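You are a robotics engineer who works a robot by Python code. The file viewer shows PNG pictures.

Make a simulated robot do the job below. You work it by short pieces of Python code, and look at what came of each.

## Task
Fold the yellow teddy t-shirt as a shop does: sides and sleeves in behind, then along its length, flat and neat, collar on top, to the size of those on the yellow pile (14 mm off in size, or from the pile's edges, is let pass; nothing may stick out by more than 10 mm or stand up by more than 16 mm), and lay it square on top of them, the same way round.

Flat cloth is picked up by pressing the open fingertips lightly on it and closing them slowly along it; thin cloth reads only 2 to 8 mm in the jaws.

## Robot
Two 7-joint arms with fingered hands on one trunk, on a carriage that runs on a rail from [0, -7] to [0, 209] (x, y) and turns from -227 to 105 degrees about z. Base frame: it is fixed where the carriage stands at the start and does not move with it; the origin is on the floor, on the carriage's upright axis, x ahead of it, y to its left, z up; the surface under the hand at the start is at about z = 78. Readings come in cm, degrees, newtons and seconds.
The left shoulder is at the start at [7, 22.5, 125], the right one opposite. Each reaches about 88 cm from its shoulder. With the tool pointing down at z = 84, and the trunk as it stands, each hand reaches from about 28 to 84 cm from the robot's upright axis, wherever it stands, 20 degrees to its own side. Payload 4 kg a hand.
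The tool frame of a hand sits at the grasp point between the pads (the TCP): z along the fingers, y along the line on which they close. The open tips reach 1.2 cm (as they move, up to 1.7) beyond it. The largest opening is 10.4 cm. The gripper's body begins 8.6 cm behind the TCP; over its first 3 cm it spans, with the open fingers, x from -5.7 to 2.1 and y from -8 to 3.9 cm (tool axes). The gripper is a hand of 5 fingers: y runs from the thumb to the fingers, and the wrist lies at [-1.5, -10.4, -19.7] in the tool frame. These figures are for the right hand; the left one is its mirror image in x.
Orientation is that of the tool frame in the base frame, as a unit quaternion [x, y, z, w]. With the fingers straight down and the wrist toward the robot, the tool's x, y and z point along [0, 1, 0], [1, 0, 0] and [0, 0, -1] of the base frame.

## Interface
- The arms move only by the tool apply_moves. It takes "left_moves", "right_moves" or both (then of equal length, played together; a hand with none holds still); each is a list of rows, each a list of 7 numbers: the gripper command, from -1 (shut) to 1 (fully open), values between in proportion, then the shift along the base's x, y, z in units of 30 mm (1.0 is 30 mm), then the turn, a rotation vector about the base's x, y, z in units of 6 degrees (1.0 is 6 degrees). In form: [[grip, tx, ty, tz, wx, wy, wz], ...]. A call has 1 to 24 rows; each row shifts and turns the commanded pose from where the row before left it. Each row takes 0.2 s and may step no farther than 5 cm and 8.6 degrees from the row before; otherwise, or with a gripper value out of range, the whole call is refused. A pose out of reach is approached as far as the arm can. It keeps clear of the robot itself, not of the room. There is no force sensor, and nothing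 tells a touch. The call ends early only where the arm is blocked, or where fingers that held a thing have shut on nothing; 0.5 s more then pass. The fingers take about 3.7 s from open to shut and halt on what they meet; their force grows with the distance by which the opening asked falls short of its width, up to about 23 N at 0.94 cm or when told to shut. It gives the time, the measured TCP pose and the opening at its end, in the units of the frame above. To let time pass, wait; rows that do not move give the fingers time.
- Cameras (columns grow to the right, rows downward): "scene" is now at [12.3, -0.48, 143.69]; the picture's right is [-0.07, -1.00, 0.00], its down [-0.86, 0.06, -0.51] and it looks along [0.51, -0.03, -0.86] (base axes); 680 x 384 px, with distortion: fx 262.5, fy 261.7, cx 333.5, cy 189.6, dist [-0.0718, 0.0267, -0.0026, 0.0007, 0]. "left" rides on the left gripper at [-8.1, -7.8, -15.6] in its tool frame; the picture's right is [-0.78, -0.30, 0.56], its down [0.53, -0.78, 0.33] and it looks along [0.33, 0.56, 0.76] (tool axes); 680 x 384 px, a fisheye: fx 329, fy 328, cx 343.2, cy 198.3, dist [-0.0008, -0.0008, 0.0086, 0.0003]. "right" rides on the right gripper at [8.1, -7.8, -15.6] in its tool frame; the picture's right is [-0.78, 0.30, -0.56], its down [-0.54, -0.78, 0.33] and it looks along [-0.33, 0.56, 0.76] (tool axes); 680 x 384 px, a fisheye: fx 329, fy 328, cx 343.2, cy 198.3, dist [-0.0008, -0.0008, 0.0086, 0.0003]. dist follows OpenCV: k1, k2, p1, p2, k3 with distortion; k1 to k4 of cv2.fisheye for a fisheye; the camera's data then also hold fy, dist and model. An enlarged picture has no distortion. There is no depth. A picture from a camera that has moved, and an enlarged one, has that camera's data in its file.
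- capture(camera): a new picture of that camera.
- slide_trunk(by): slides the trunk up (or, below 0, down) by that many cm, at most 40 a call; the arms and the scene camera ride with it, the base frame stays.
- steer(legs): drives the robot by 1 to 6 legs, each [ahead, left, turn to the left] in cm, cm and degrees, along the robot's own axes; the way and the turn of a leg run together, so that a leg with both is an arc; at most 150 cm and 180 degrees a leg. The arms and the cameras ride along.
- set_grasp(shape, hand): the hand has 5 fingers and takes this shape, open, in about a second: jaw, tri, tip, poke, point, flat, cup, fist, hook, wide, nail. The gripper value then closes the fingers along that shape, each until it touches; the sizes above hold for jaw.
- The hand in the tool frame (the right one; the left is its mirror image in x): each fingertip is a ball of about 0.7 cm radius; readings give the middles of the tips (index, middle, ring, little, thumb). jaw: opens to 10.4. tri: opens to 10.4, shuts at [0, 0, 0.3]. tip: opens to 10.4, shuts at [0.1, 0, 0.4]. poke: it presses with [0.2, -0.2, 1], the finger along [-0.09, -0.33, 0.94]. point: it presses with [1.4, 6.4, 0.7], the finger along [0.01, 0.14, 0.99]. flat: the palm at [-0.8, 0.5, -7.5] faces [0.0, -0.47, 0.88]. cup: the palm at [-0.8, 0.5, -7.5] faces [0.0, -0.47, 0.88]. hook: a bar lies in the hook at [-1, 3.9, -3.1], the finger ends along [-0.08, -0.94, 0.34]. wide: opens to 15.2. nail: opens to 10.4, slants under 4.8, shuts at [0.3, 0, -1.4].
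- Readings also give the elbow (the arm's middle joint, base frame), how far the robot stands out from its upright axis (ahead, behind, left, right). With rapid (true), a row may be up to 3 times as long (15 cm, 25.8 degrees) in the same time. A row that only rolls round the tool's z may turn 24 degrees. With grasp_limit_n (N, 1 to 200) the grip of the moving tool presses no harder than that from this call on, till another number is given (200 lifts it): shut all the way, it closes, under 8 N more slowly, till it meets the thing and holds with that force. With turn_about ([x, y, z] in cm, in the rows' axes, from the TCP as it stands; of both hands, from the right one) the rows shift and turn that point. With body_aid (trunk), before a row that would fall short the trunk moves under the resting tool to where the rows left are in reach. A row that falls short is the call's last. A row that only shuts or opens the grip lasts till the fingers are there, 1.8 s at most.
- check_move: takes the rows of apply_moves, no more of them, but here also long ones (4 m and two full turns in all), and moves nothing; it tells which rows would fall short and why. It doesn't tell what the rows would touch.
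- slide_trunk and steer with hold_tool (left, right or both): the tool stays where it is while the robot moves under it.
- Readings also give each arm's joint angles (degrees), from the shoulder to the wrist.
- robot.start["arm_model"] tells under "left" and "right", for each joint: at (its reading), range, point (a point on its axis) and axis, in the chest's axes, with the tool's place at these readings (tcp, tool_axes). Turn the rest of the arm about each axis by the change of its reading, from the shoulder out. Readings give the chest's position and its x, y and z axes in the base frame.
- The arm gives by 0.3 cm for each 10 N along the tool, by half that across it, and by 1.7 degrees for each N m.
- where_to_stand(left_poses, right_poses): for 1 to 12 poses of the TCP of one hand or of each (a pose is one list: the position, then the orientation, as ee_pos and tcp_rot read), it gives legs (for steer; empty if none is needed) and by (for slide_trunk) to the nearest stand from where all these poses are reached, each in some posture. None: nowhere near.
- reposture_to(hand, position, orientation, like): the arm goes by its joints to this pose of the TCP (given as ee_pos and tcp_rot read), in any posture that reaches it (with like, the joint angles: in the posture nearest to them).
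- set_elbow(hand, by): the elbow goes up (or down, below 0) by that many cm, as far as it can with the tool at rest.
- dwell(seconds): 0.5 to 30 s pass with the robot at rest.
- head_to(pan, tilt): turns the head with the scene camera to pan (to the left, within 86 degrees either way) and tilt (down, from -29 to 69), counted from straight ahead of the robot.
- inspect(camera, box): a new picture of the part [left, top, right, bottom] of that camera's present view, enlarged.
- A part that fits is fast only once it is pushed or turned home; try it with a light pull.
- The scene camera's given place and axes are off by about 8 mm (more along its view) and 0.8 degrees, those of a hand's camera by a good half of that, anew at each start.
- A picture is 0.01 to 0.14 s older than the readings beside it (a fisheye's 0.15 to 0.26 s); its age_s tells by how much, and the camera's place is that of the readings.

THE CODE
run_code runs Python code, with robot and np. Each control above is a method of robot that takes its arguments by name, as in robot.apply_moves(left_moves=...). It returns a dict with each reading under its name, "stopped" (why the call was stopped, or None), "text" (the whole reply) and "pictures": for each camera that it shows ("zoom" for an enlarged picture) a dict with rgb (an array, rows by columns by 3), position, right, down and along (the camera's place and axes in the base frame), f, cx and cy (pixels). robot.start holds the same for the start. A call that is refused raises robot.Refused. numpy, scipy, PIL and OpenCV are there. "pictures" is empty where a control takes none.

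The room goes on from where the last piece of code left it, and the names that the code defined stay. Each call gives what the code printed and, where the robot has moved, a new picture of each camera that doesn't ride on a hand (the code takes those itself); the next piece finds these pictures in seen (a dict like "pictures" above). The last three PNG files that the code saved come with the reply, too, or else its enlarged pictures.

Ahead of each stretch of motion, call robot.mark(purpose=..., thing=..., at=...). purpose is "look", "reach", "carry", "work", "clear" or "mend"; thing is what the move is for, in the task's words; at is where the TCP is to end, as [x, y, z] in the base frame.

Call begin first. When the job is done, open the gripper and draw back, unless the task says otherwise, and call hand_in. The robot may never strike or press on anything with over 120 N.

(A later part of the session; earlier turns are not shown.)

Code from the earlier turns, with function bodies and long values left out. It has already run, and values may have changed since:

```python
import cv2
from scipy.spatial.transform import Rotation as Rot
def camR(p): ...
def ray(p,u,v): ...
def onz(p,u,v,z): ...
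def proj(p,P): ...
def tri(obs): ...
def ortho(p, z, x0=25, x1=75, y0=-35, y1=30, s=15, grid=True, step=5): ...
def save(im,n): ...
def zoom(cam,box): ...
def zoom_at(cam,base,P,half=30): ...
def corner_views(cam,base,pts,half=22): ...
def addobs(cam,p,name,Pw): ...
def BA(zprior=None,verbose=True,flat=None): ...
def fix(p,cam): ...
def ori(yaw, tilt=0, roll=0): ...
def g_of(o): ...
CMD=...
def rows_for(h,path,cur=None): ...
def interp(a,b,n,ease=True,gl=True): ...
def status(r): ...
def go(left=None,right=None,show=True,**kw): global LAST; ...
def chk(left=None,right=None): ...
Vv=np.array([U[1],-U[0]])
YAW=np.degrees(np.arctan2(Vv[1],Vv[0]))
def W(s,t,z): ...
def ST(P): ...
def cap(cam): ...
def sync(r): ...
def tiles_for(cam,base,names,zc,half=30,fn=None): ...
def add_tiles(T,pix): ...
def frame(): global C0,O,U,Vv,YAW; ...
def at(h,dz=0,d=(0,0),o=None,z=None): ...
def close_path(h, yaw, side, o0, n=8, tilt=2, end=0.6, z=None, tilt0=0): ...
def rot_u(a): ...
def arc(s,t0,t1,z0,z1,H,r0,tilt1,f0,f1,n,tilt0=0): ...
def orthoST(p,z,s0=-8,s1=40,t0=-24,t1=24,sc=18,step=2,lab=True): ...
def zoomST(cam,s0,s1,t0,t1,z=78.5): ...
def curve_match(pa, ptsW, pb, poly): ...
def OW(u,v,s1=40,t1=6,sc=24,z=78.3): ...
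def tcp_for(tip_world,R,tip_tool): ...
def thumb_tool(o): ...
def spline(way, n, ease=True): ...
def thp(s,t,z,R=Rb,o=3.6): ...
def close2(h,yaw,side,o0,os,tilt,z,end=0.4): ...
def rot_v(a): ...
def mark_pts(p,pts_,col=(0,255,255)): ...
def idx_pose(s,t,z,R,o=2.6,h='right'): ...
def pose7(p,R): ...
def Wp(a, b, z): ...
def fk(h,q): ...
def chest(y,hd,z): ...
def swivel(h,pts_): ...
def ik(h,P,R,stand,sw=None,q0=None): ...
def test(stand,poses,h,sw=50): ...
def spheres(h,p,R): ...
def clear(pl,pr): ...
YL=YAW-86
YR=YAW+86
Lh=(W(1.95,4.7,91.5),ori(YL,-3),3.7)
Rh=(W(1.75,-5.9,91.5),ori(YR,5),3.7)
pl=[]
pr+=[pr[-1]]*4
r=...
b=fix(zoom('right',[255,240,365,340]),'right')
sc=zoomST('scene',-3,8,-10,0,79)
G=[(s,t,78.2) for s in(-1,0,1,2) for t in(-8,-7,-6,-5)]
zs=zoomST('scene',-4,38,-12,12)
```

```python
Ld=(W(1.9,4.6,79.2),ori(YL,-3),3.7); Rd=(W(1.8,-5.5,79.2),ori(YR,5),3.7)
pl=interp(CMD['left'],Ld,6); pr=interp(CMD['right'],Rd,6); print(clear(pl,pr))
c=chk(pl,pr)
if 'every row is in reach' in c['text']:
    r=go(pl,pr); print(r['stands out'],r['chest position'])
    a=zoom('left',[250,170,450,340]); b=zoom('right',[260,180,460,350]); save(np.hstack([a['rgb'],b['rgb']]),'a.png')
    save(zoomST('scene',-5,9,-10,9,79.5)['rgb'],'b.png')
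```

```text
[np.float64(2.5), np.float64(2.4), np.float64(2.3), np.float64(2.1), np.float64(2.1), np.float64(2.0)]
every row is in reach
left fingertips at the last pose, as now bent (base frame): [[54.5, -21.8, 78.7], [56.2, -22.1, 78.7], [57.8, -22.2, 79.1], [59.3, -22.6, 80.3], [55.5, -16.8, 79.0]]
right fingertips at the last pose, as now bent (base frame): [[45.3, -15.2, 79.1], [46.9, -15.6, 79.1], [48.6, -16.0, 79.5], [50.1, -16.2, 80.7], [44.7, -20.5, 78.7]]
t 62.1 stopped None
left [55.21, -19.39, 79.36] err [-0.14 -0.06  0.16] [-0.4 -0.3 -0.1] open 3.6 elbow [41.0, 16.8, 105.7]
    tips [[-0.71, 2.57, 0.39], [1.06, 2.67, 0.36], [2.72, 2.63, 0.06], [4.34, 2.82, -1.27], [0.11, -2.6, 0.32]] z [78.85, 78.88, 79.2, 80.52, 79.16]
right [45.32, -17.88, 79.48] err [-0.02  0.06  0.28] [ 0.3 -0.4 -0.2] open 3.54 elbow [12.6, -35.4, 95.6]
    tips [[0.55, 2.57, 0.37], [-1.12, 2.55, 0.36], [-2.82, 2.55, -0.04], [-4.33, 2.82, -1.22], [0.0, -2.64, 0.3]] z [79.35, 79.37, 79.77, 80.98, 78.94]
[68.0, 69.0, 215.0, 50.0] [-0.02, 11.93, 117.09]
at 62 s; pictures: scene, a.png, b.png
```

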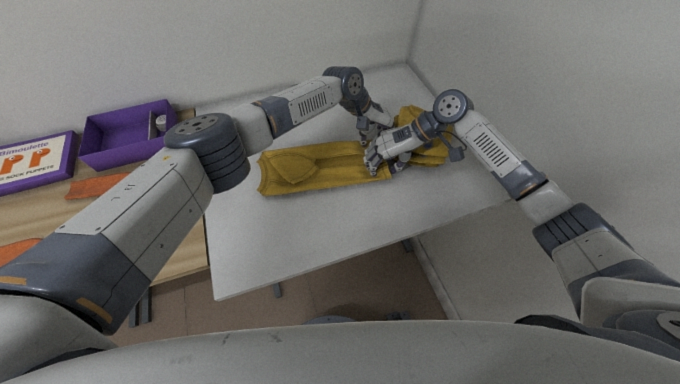

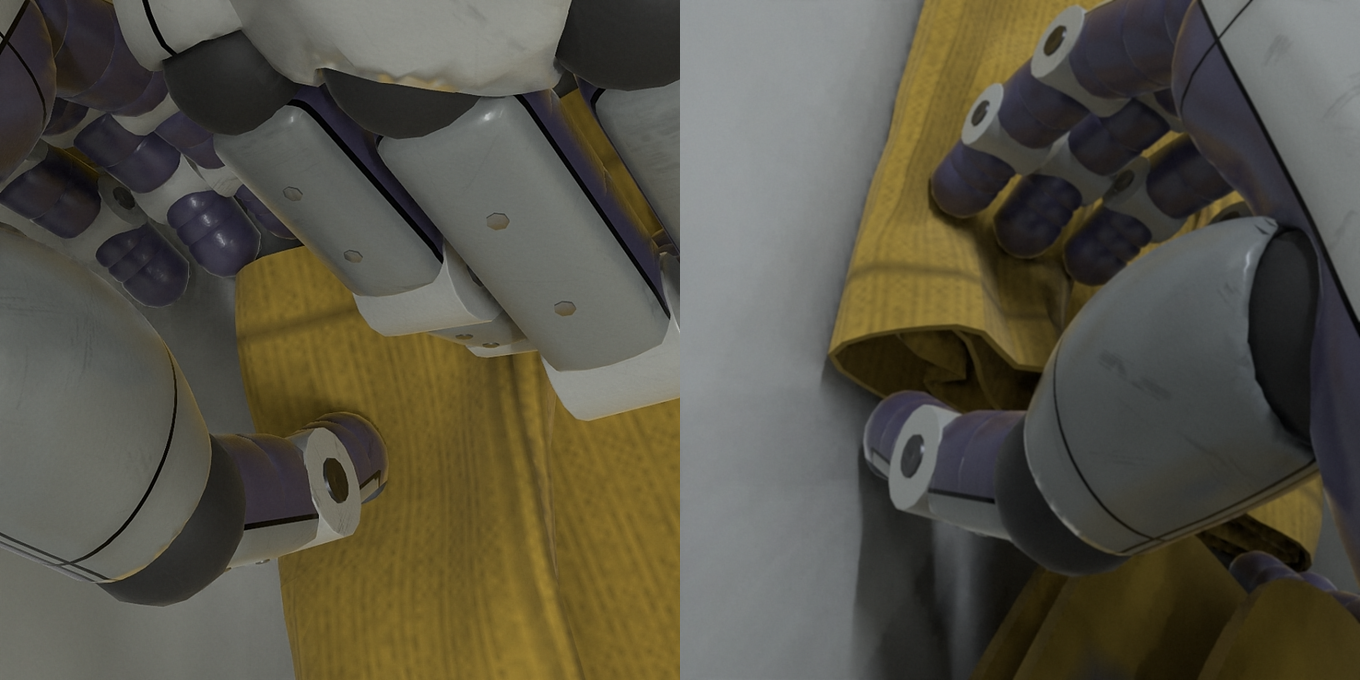

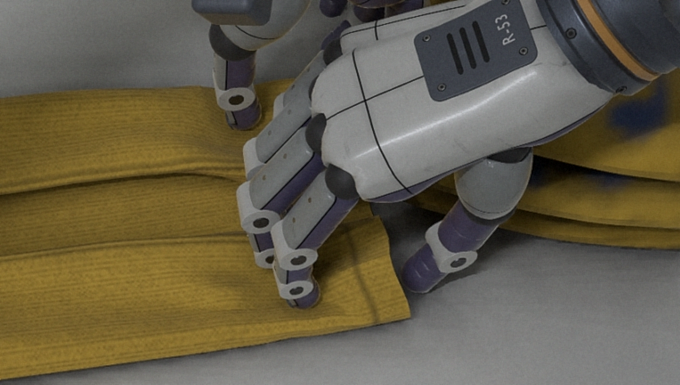

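```python
def close3(h,yaw,side,o0,os,tilt,z,end=0.5,lead=1):
    p0=CMD[h][0].copy(); p0[2]=z; d=np.array([np.cos(np.radians(yaw)),np.sin(np.radians(yaw)),0])
    return [(p0+d*side*(o0-max(os[min(i+lead,len(os)-1)],end))/2,ori(yaw,tilt),o) for i,o in enumerate(os)]
robot.mark(purpose='work',thing='pinch the hem corners of the yellow t-shirt',at=W(3.4,4.5,79.2).tolist())
os_=[3.7,3.3,2.9,2.5,2.1,1.7,1.3,0.9,0.5,0,0,0]
r=go(close3('left',YL,-1,3.7,os_,-3,79.17),close3('right',YR,1,3.7,os_,6,79.2),grasp_limit_n=8)
a=zoom('left',[250,170,450,340]); b=zoom('right',[260,180,460,350]); save(np.hstack([a['rgb'],b['rgb']]),'a.png')
save(zoomST('scene',-5,9,-10,9,79.5)['rgb'],'b.png')
zs=zoomST('scene',-4,38,-12,12); save(orthoST(zs,78.6,-6,40,-12,12,24),'c.png')
```

```text
t 65.3 stopped None
left [55.39, -17.82, 79.32] err [-0.08 -0.09  0.15] [-0.3 -0.3 -0.1] open 0.96 elbow [41.9, 18.8, 105.4]
    tips [[-0.62, 1.14, 0.38], [1.11, 1.11, 0.32], [2.68, 0.65, 0.03], [4.2, 0.91, -1.19], [-0.13, -0.81, 0.11]] z [78.88, 78.95, 79.27, 80.49, 79.25]
right [45.62, -16.25, 79.35] err [-0.07  0.13  0.15] [ 0.2 -0.2  0.4] open 1.2 elbow [13.1, -34.8, 95.2]
    tips [[0.58, 1.09, 0.31], [-1.11, 1.09, 0.24], [-2.83, 0.92, -0.03], [-4.27, 1.1, -1.19], [0.01, -0.8, 0.08]] z [79.16, 79.23, 79.49, 80.66, 79.18]
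at 65 s; pictures: scene, a.png, b.png, c.png
```

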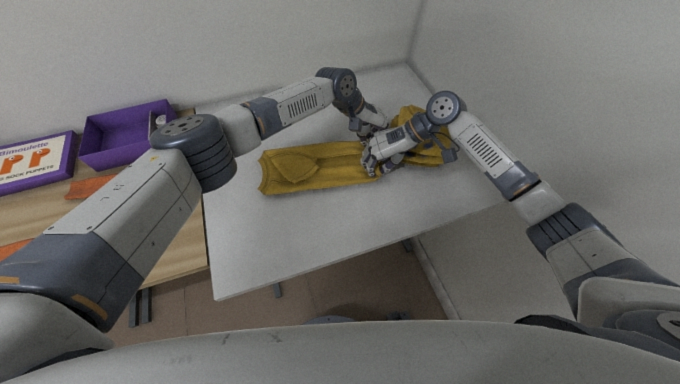

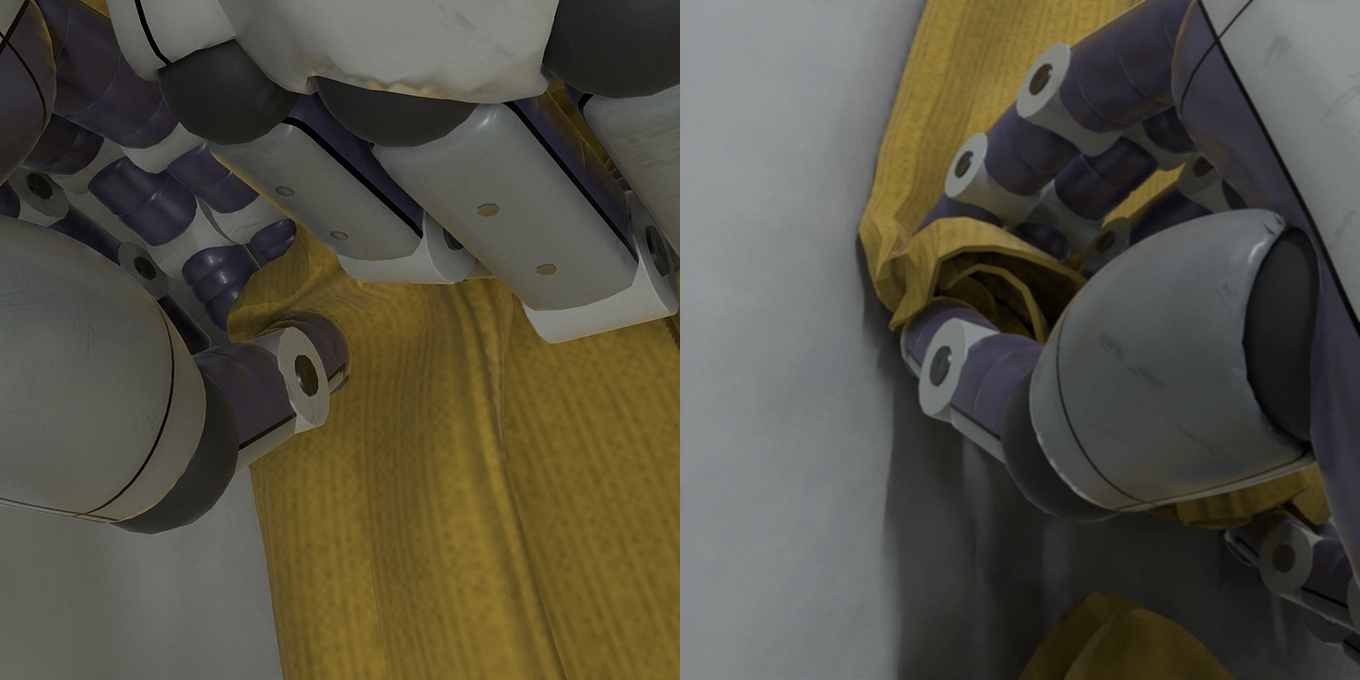

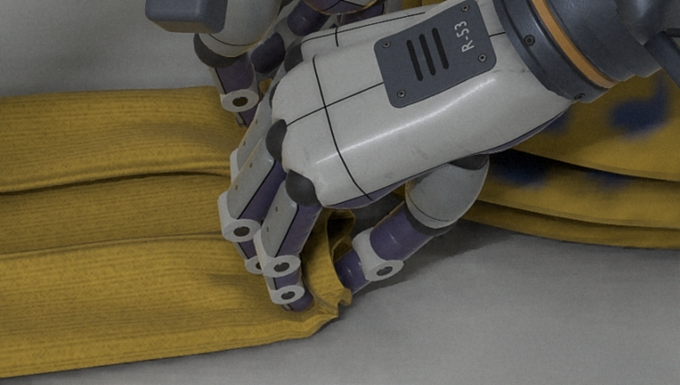

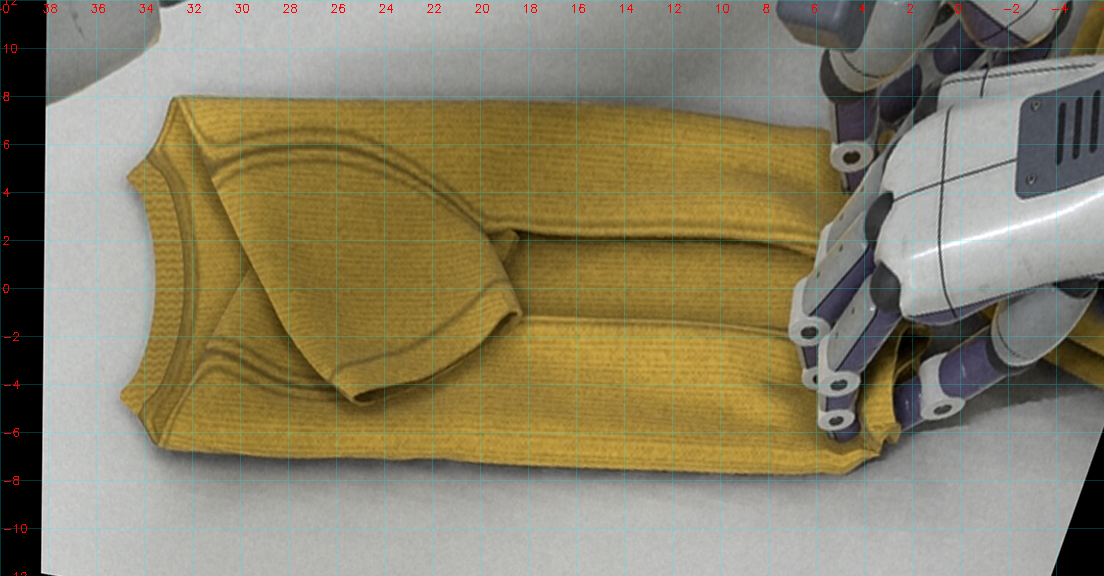

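```python
sL,tL=ST(CMD['left'][0]); sR,tR=ST(CMD['right'][0]); print(sL,tL,sR,tR)
def pair(s,z,f,dt=None,o=0,tl=None):
    dt=1.2*f if dt is None else dt
    a=33*f if tl is None else tl
    return (W(s,tL+dt,z),ori(YL-4*f,-3+a),o),(W(s,tR+dt,z),ori(YR+4*f,6-a-3*f),o)
way=[(3.45,79.2,0),(3.8,80.6,0.03),(5.2,82.9,0.1),(9,87,0.25),(14,90,0.45),(19,90.3,0.6),(23.5,88.6,0.75),(27,85.8,0.87)]
wl=[tuple(CMD['left'])]+[pair(*w)[0] for w in way[1:]]; wr=[tuple(CMD['right'])]+[pair(*w)[1] for w in way[1:]]
pl=spline(wl,20); pr=spline(wr,20); print(min(clear(pl,pr)), [round(float(ST(a_[0])[0]-ST(b_[0])[0]),2) for a_,b_ in zip(pl,pr)])
c=chk(pl,pr)
if 'every row is in reach' in c['text']:
    robot.mark(purpose='work',thing='fold the yellow t-shirt along its length',at=W(30,5.7,82).tolist())
    r=go(pl[:6],pr[:6]); 
    save(zoomST('scene',-5,20,-10,9,81)['rgb'],'b.png')
    a=zoom('left',[250,170,450,340]); b=zoom('right',[260,180,460,350]); save(np.hstack([a['rgb'],b['rgb']]),'a.png')
```

```text
3.4961024804157197 4.488389642009402 3.3961024804157187 -5.388389642009402
1.7 [0.03, -0.02, -0.02, -0.01, -0.01, -0.01, -0.01, -0.01, -0.01, -0.0, -0.0, -0.0, -0.0, 0.0, 0.0, 0.0, 0.0, 0.0, 0.0, 0.0]
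every row is in reach
left fingertips at the last pose, as now bent (base frame): [[59.2, 4.1, 85.9], [60.9, 4.0, 86.0], [62.5, 4.3, 86.1], [64.1, 4.4, 87.3], [59.9, 5.9, 85.4]]
right fingertips at the last pose, as now bent (base frame): [[49.7, 7.9, 85.1], [51.4, 7.6, 85.1], [53.0, 7.3, 85.4], [54.6, 7.7, 86.4], [50.0, 6.1, 86.1]]
t 67.1 stopped None
left [56.21, -13.87, 85.71] err [-0.07 -0.05  0.09] [-0.  -0.3  0.2] open 0.93 elbow [44.7, 26.4, 107.0]
    tips [[-0.57, 1.18, 0.29], [1.03, 1.01, 0.3], [2.72, 0.62, 0.06], [4.2, 0.91, -1.19], [-0.13, -0.81, 0.11]] z [85.49, 85.48, 85.7, 86.97, 85.55]
right [46.42, -12.22, 85.63] err [-0.1   0.14  0.  ] [0.2 0.1 0.4] open 0.81 elbow [17.3, -34.0, 97.2]
    tips [[0.6, 0.98, 0.33], [-1.06, 0.99, 0.3], [-2.75, 0.55, 0.0], [-4.26, 0.67, -1.18], [0.07, -0.74, 0.19]] z [85.29, 85.31, 85.61, 86.79, 85.45]
at 67 s; pictures: scene, b.png, a.png
```

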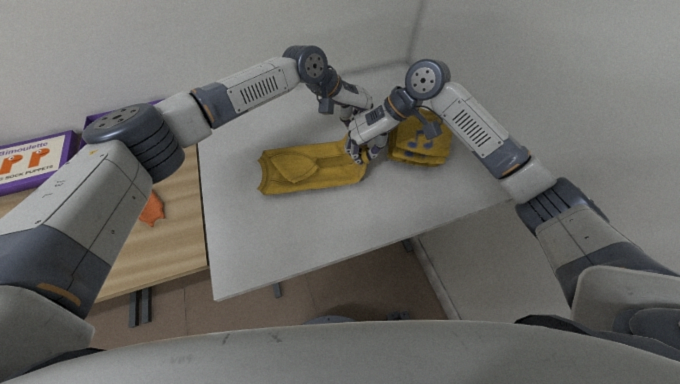

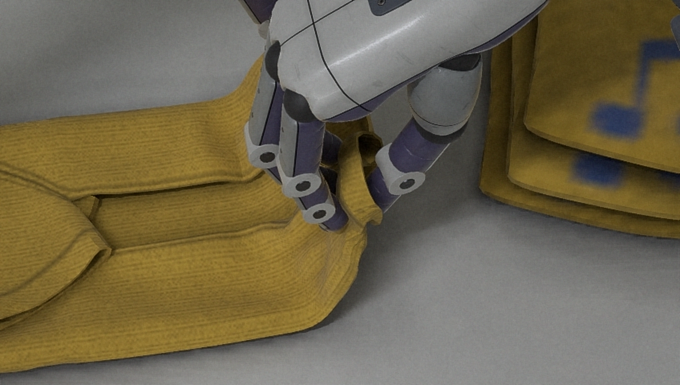

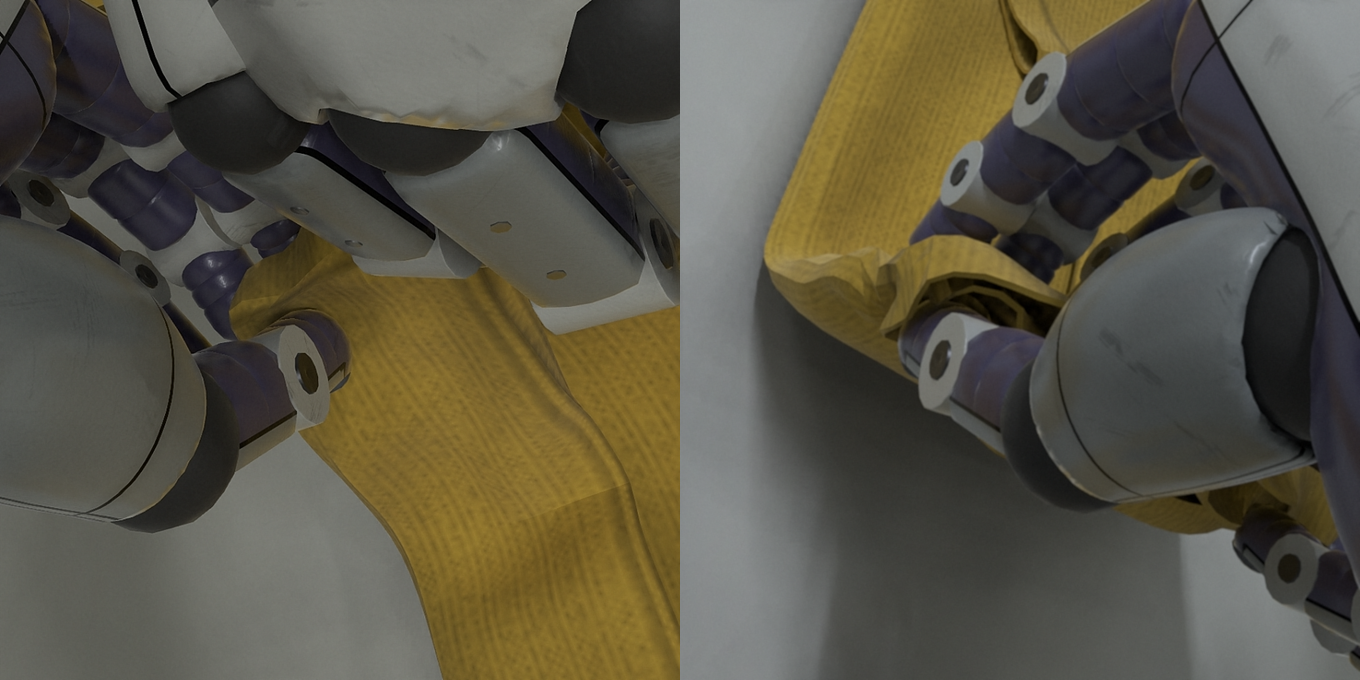

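```python
r=go(pl[6:],pr[6:]); print(r['stands out'])
zs=zoomST('scene',10,38,-12,12,80); save(orthoST(zs,78.8,8,42,-12,14,28),'a.png')
save(np.vstack([cap('left')['rgb'],cap('right')['rgb']]),'c.png')
```

```text
t 70.6 stopped None
left [59.93, 5.26, 85.79] err [-0.03 -0.1  -0.01] [-0.  -0.3 -0. ] open 0.93 elbow [40.0, 44.2, 101.0]
    tips [[-0.67, 1.11, 0.32], [1.03, 1.01, 0.3], [2.72, 0.62, 0.06], [4.2, 0.91, -1.19], [-0.02, -0.62, 0.14]] z [85.98, 85.96, 86.02, 87.28, 85.4]
right [50.14, 6.95, 85.85] err [-0.05  0.14  0.05] [0.4 0.1 0. ] open 0.81 elbow [31.0, -18.4, 102.5]
    tips [[0.6, 0.98, 0.33], [-1.12, 0.92, 0.29], [-2.75, 0.55, 0.0], [-4.26, 0.67, -1.18], [0.07, -0.74, 0.19]] z [85.14, 85.2, 85.61, 86.63, 85.99]
[66.0, 69.0, 215.0, 43.0]
at 71 s; pictures: scene, a.png, c.png
```

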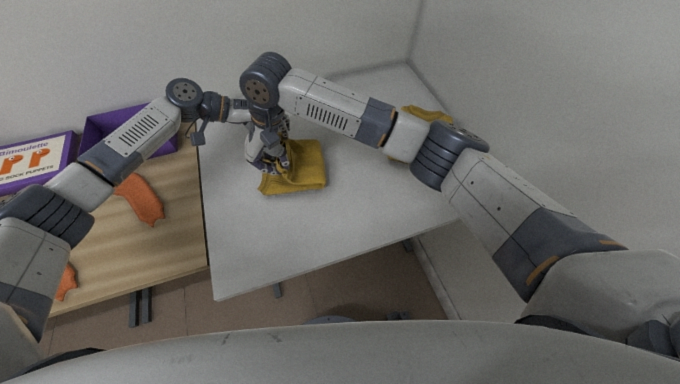

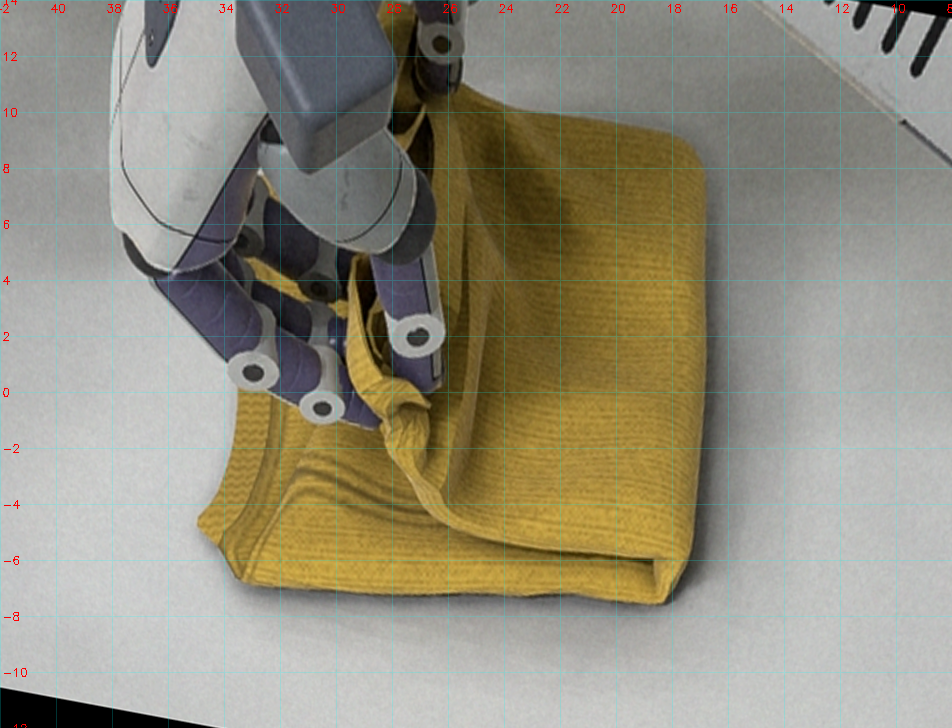

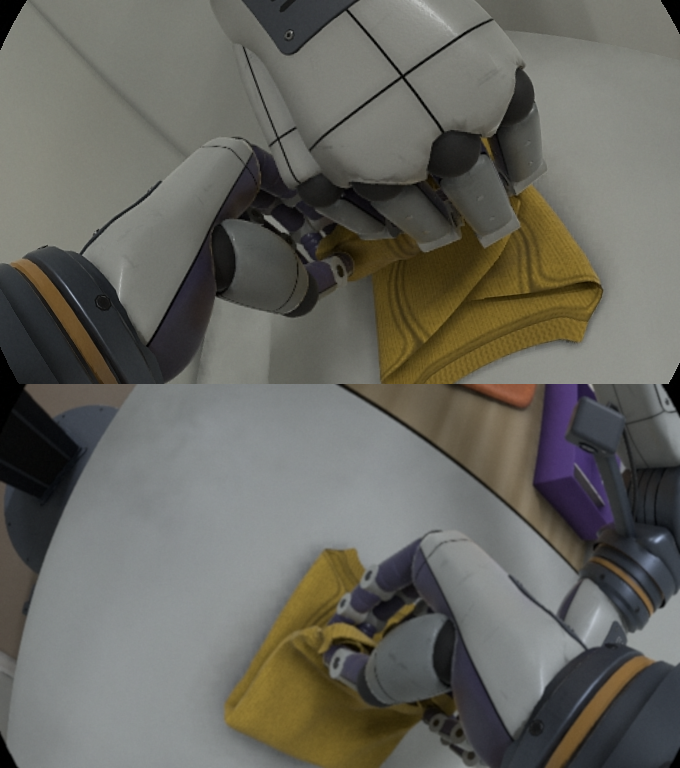

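```python
wl=[tuple(CMD['left']),pair(28.9,83.6,0.95,dt=1.0,tl=35)[0],pair(30.1,81.4,1,dt=0.95,tl=40)[0]]
wr=[tuple(CMD['right']),pair(28.9,83.6,0.95,dt=1.0,tl=35)[1],pair(30.1,81.4,1,dt=0.95,tl=40)[1]]
pl=spline(wl,6); pr=spline(wr,6); print(min(clear(pl,pr)))
c=chk(pl,pr)
if 'every row is in reach' in c['text']:
    r=go(pl,pr); print(r['stands out'],r['left_joint angles'],r['right_joint angles'])
    zs=zoomST('scene',10,38,-12,12,80); save(orthoST(zs,79.3,8,42,-12,14,28),'a.png')
    save(np.vstack([cap('left')['rgb'],cap('right')['rgb']]),'c.png')
```

```text
1.8
every row is in reach
left fingertips at the last pose, as now bent (base frame): [[59.6, 7.4, 81.8], [61.3, 7.2, 81.8], [62.9, 7.5, 81.8], [64.5, 7.7, 82.9], [60.3, 8.8, 80.9]]
right fingertips at the last pose, as now bent (base frame): [[50.0, 10.7, 80.6], [51.7, 10.4, 80.7], [53.3, 10.1, 81.1], [54.8, 10.6, 82.0], [50.3, 9.2, 81.8]]
t 72.3 stopped None
left [60.32, 8.33, 81.42] err [ 0.   -0.11  0.02] [-0.3 -0.1  0.3] open 0.93 elbow [37.5, 43.8, 97.1]
    tips [[-0.67, 1.11, 0.32], [1.03, 1.01, 0.3], [2.72, 0.62, 0.06], [4.2, 0.91, -1.19], [-0.02, -0.62, 0.14]] z [81.84, 81.8, 81.75, 82.93, 80.93]
right [50.55, 10.02, 81.49] err [0.   0.13 0.09] [ 0.5 -0.1 -0.1] open 0.81 elbow [33.0, -12.2, 105.5]
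    tips [[0.6, 0.98, 0.33], [-1.12, 0.92, 0.29], [-2.75, 0.55, 0.0], [-4.26, 0.67, -1.18], [0.07, -0.74, 0.19]] z [80.64, 80.71, 81.17, 82.04, 81.78]
[65.0, 69.0, 215.0, 43.0] [43.7, 34.6, -50.3, 62.7, 130.5, -64.0, -92.9] [69.2, -9.8, -84.5, 61.4, 67.9, -87.5, -25.8]
at 73 s; pictures: scene, a.png, c.png
```

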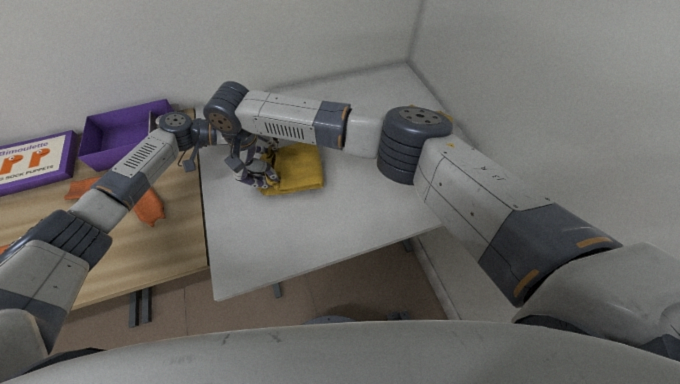

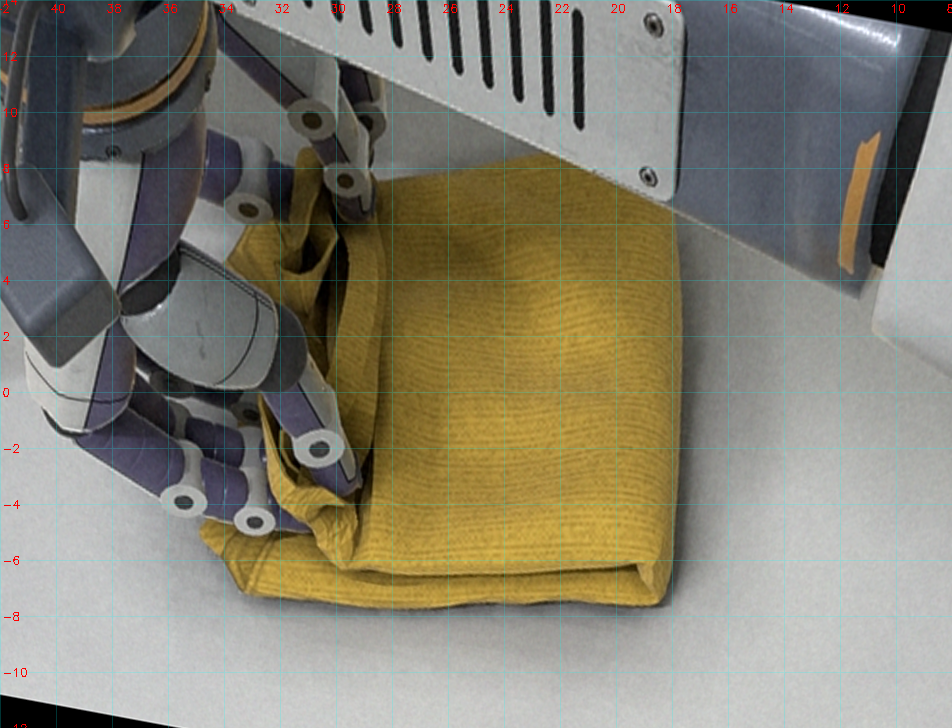

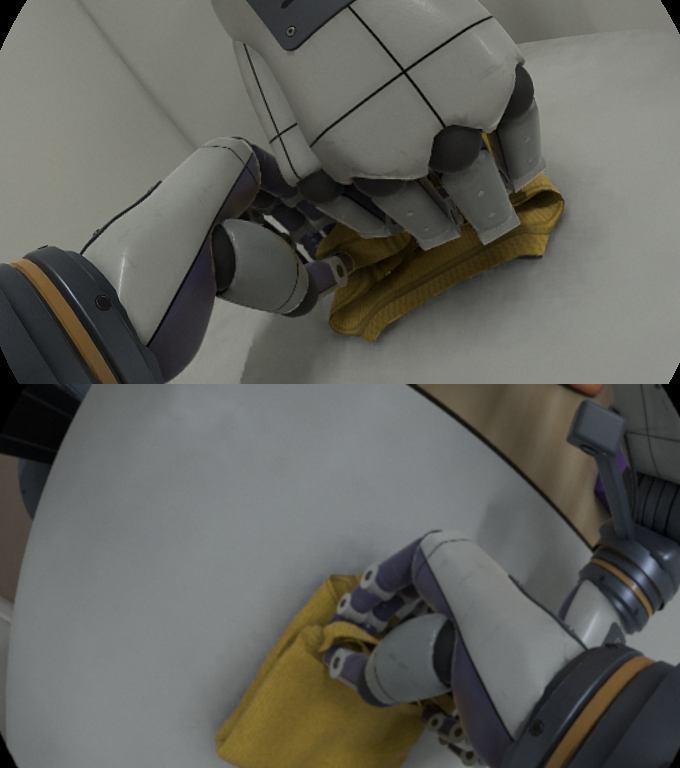

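```python
robot.mark(purpose='clear',thing='let go of the hem of the yellow t-shirt',at=W(32,5.4,82).tolist())
seq=[(30.1,81.45,1.2,40),(30.1,81.6,2.2,40),(30.15,81.8,3.0,40),(30.2,81.9,3.0,40),(30.7,81.9,3.0,38),(31.3,81.85,3.0,35)]
pl=[pair(s,z,1,dt=0.95,o=o,tl=tl)[0] for s,z,o,tl in seq]; pr=[pair(s,z,1,dt=0.95,o=o,tl=tl)[1] for s,z,o,tl in seq]
r=go(pl,pr)
zs=zoomST('scene',14,38,-10,10,80); save(orthoST(zs,79.8,12,42,-10,12,32),'a.png')
a=zoom('left',[280,180,480,350]); b=zoom('right',[250,170,470,370]); save(np.hstack([a['rgb'],b['rgb']]),'b.png')
```

```text
t 75.2 stopped None
left [60.53, 9.54, 81.85] err [ 0.03 -0.09  0.  ] [-0.1  0.   0.1] open 2.97 elbow [38.0, 45.2, 98.7]
    tips [[-0.65, 2.22, 0.39], [1.03, 2.21, 0.35], [2.68, 2.2, -0.01], [4.27, 2.51, -1.11], [0.02, -2.3, 0.31]] z [82.7, 82.73, 83.03, 84.13, 80.36]
right [50.65, 11.22, 81.84] err [-0.08  0.14 -0.01] [-0. -0. -0.] open 2.94 elbow [33.2, -13.1, 106.2]
    tips [[0.65, 2.18, 0.42], [-1.06, 2.22, 0.37], [-2.74, 2.35, 0.03], [-4.21, 2.36, -1.19], [-0.07, -2.29, 0.35]] z [80.33, 80.35, 80.57, 81.6, 82.76]
at 75 s; pictures: scene, a.png, b.png
```

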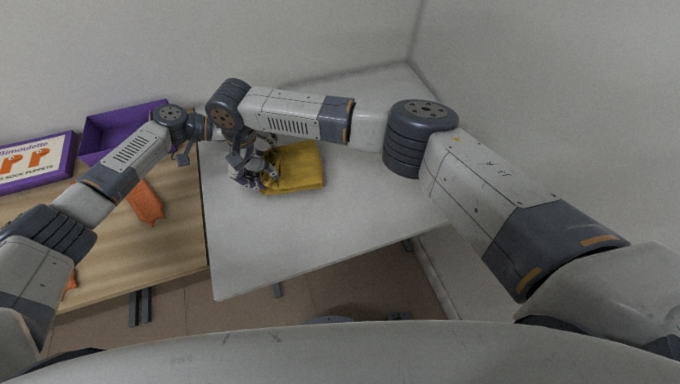

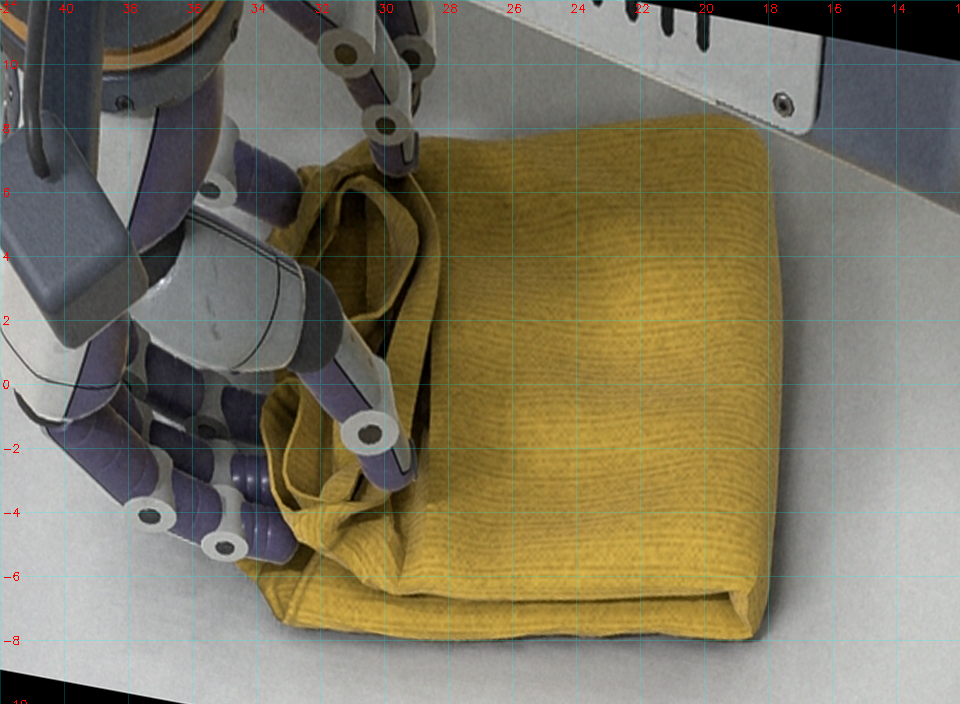

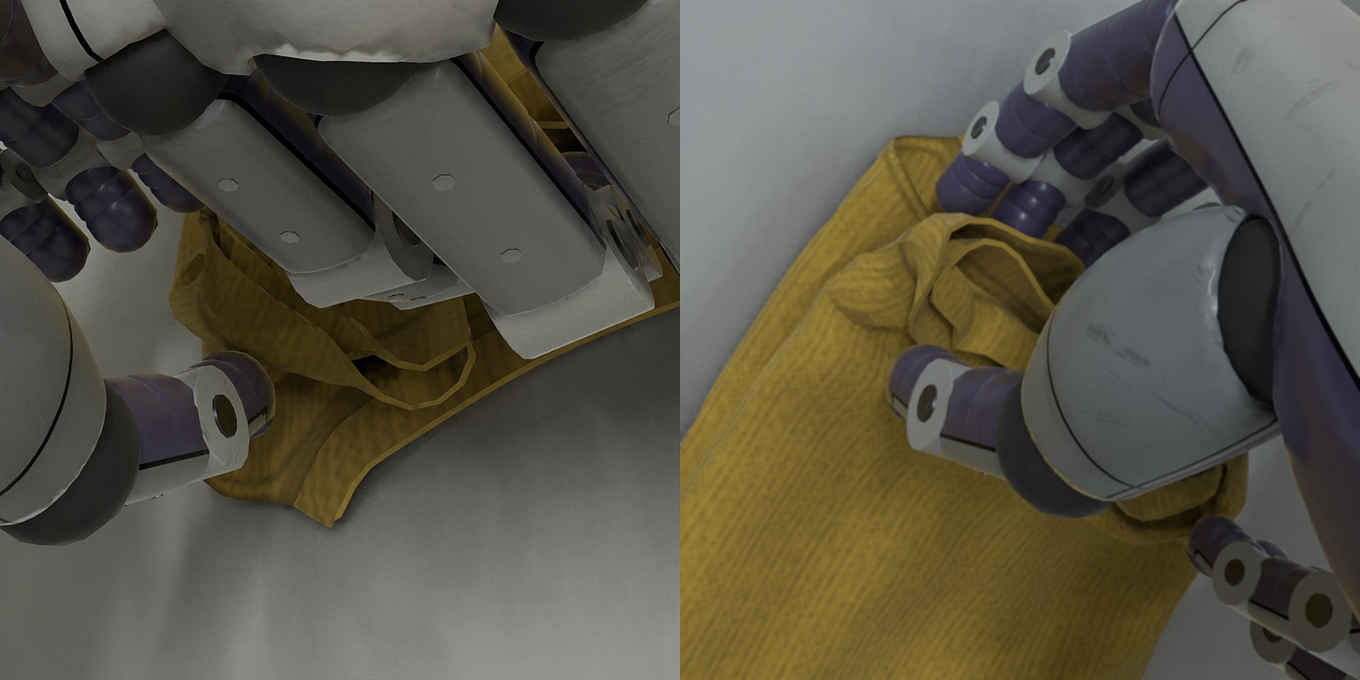

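```python
bb=fix(b,'right')
def OW2(u,v): return W(42-u/32,12-v/32,79.8)
print('outer lip'); curve_match(zs,[OW2(u,v) for u,v in((430,210),(440,250),(436,300))],bb,[(400,517),(430,533),(470,541),(510,538),(545,520)])
print('inner lip'); curve_match(zs,[OW2(u,v) for u,v in((412,225),(418,250),(405,280))],bb,[(435,505),(460,518),(490,517),(525,500),(545,470)])
for n,o in (('near bulge',(OW2(395,590),(148,285))),('near top',(OW2(290,515),(245,218))),('fold corner',(OW2(750,637),None))):
    if o[1]: 
        uv=proj(zs,o[0])[0]; X,e=tri([(zs,*uv),(bb,*o[1])]); print(n,ST(X).round(2),X[2].round(2),np.round(e,2))
rz=zoomST('right',16,35,-9,0,79.5); save(rz['rgb'],'a.png')
sz=zoomST('scene',24,36,-9,8,80); save(sz['rgb'],'b.png')
print('upper near edge'); curve_match(zs,[OW2(u,v) for u,v in((460,598),(560,598),(700,592))],rz,[(0,0),(1,1)])
```

```text
outer lip
[28.3  3.5] 82.05 px 0.3
[28.   2.2] 82.2 px 0.2
[28.1  0.4] 82.55 px 9.4
inner lip
[28.8  2.9] 82.25 px 0.3
[28.6  2.1] 82.35 px 0.2
[28.9  0.3] 83.35 px 11.8
near bulge [29.55 -7.03] 80.71 [0.01 0.01]
near top [32.15 -7.27] 84.33 [0.09 0.09]
upper near edge
[ 27.  -10.9] 86.45 px 414.7
[24.4 -7.8] 81.55 px 495.0
[20.  -4.7] 77.0 px 577.8
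at 75 s; pictures: a.png, b.png
```

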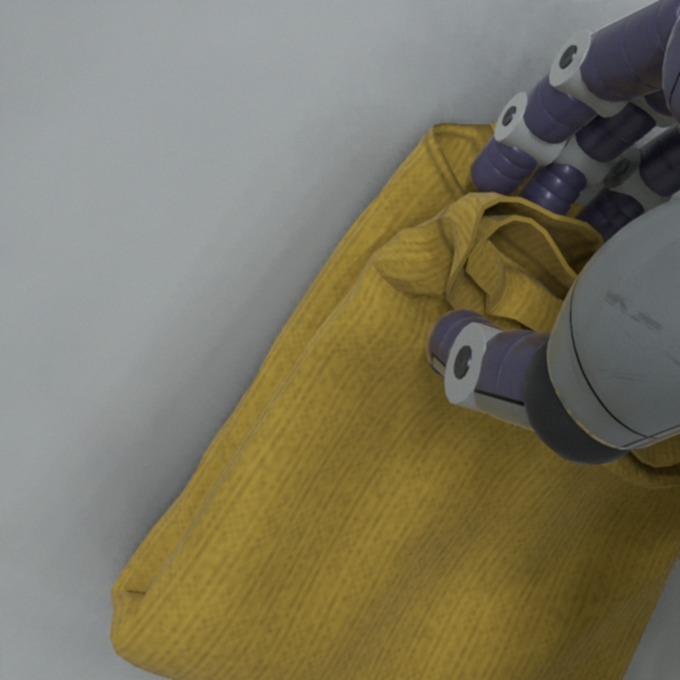

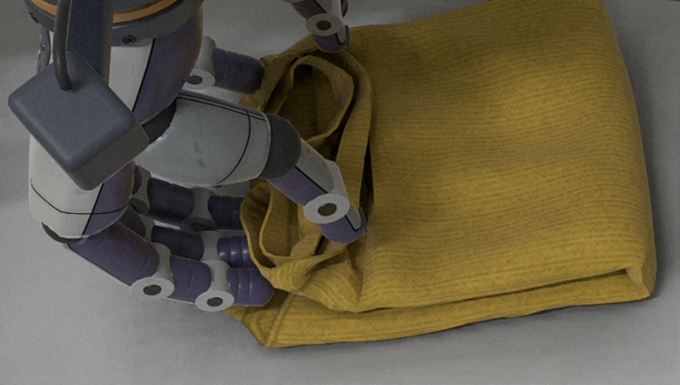

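```python
def two(su,zu,sl,zl,tl_,tr_):
    # upper (su,zu) and lower (sl,zl) digit centres -> poses for both hands
    D=np.hypot(sl-su,zl-zu); o=D-1.44; a=np.degrees(np.arctan2(zu-zl,sl-su))
    sm=(su+sl)/2+0.35*np.sin(np.radians(a)); zm=(zu+zl)/2+0.35*np.cos(np.radians(a))
    return (W(sm,tl_,zm),ori(YAW-90,a),o),(W(sm,tr_,zm),ori(YAW+90,-a),o)
K=[(29.2,83.0,33.5,80.5,5.3,-4.5),(28.6,83.3,33.9,80.9,5.1,-4.7),(27.8,83.4,34,81.4,4.8,-4.9),(27,83.1,34,81.9,4.5,-5.1),(26.6,82.5,33.8,82.2,4.2,-5.2),(26.6,81.8,33.7,82.3,4.1,-5.2),(26.8,81.35,33.8,82.3,4.1,-5.2)]
for su,zu in((27.8,81.3),(28.8,81.25),(29.8,81.15),(30.8,81.05),(31.8,80.9),(32.8,80.8),(33.8,80.8),(34.8,81.2),(35.4,82.4),(35.6,84),(35.4,86)):
    K.append((su,zu,su+7,zu+1,4.1,-5.2))
pl=[two(*k)[0] for k in K]; pr=[two(*k)[1] for k in K]
print(clear(pl,pr))
c=chk(pl,pr)
```

```text
[np.float64(1.8), np.float64(1.8), np.float64(1.7), np.float64(1.6), np.float64(1.4), np.float64(1.3), np.float64(1.3), np.float64(1.3), np.float64(1.3), np.float64(1.3), np.float64(1.3), np.float64(1.3), np.float64(1.3), np.float64(1.3), np.float64(1.3), np.float64(1.3), np.float64(1.3), np.float64(1.3)]
every row is in reach
left fingertips at the last pose, as now bent (base frame): [[59.4, 15.2, 86.1], [61.1, 14.9, 86.1], [62.7, 14.7, 86.5], [64.2, 14.0, 87.7], [60.7, 19.5, 86.8]]
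right fingertips at the last pose, as now bent (base frame): [[50.8, 21.1, 86.8], [52.5, 20.8, 86.8], [54.1, 20.6, 87.2], [55.5, 20.3, 88.4], [50.8, 16.5, 86.2]]
at 75 s; pictures: scene
```

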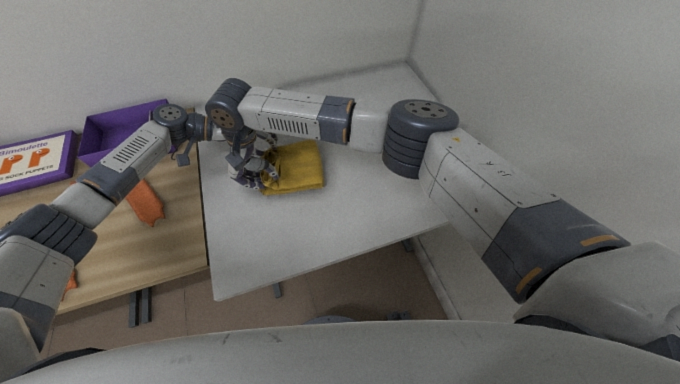

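```python
robot.mark(purpose='work',thing='stroke the hem of the yellow t-shirt flat',at=pl[13][0].tolist())
r=go(pl[:11],pr[:11])
zs=zoomST('scene',14,38,-10,10,80); save(orthoST(zs,79.8,12,42,-10,12,32),'a.png')
a=zoom('left',[230,150,480,350]); b=zoom('right',[230,150,480,370]); save(np.hstack([a['rgb'],b['rgb']]),'b.png')
```

```text
t 78.0 stopped None
left [59.64, 12.65, 81.85] err [ 0.03 -0.1  -0.05] [-0.2 -0.2  0.3] open 5.64 elbow [42.3, 44.9, 106.6]
    tips [[-0.65, 3.46, 0.48], [1.11, 3.51, 0.36], [2.84, 3.53, 0.05], [4.28, 3.77, -1.26], [-0.01, -3.58, 0.25]] z [80.89, 81.01, 81.32, 82.59, 82.1]
right [50.36, 14.23, 81.84] err [-0.05  0.12 -0.06] [-0.1  0.   0.1] open 5.61 elbow [28.2, -22.5, 99.7]
    tips [[0.53, 3.51, 0.36], [-1.1, 3.48, 0.43], [-2.84, 3.57, 0.0], [-4.33, 3.63, -1.19], [0.02, -3.69, 0.22]] z [81.98, 81.9, 82.34, 83.53, 81.11]
at 78 s; pictures: scene, a.png, b.png
```

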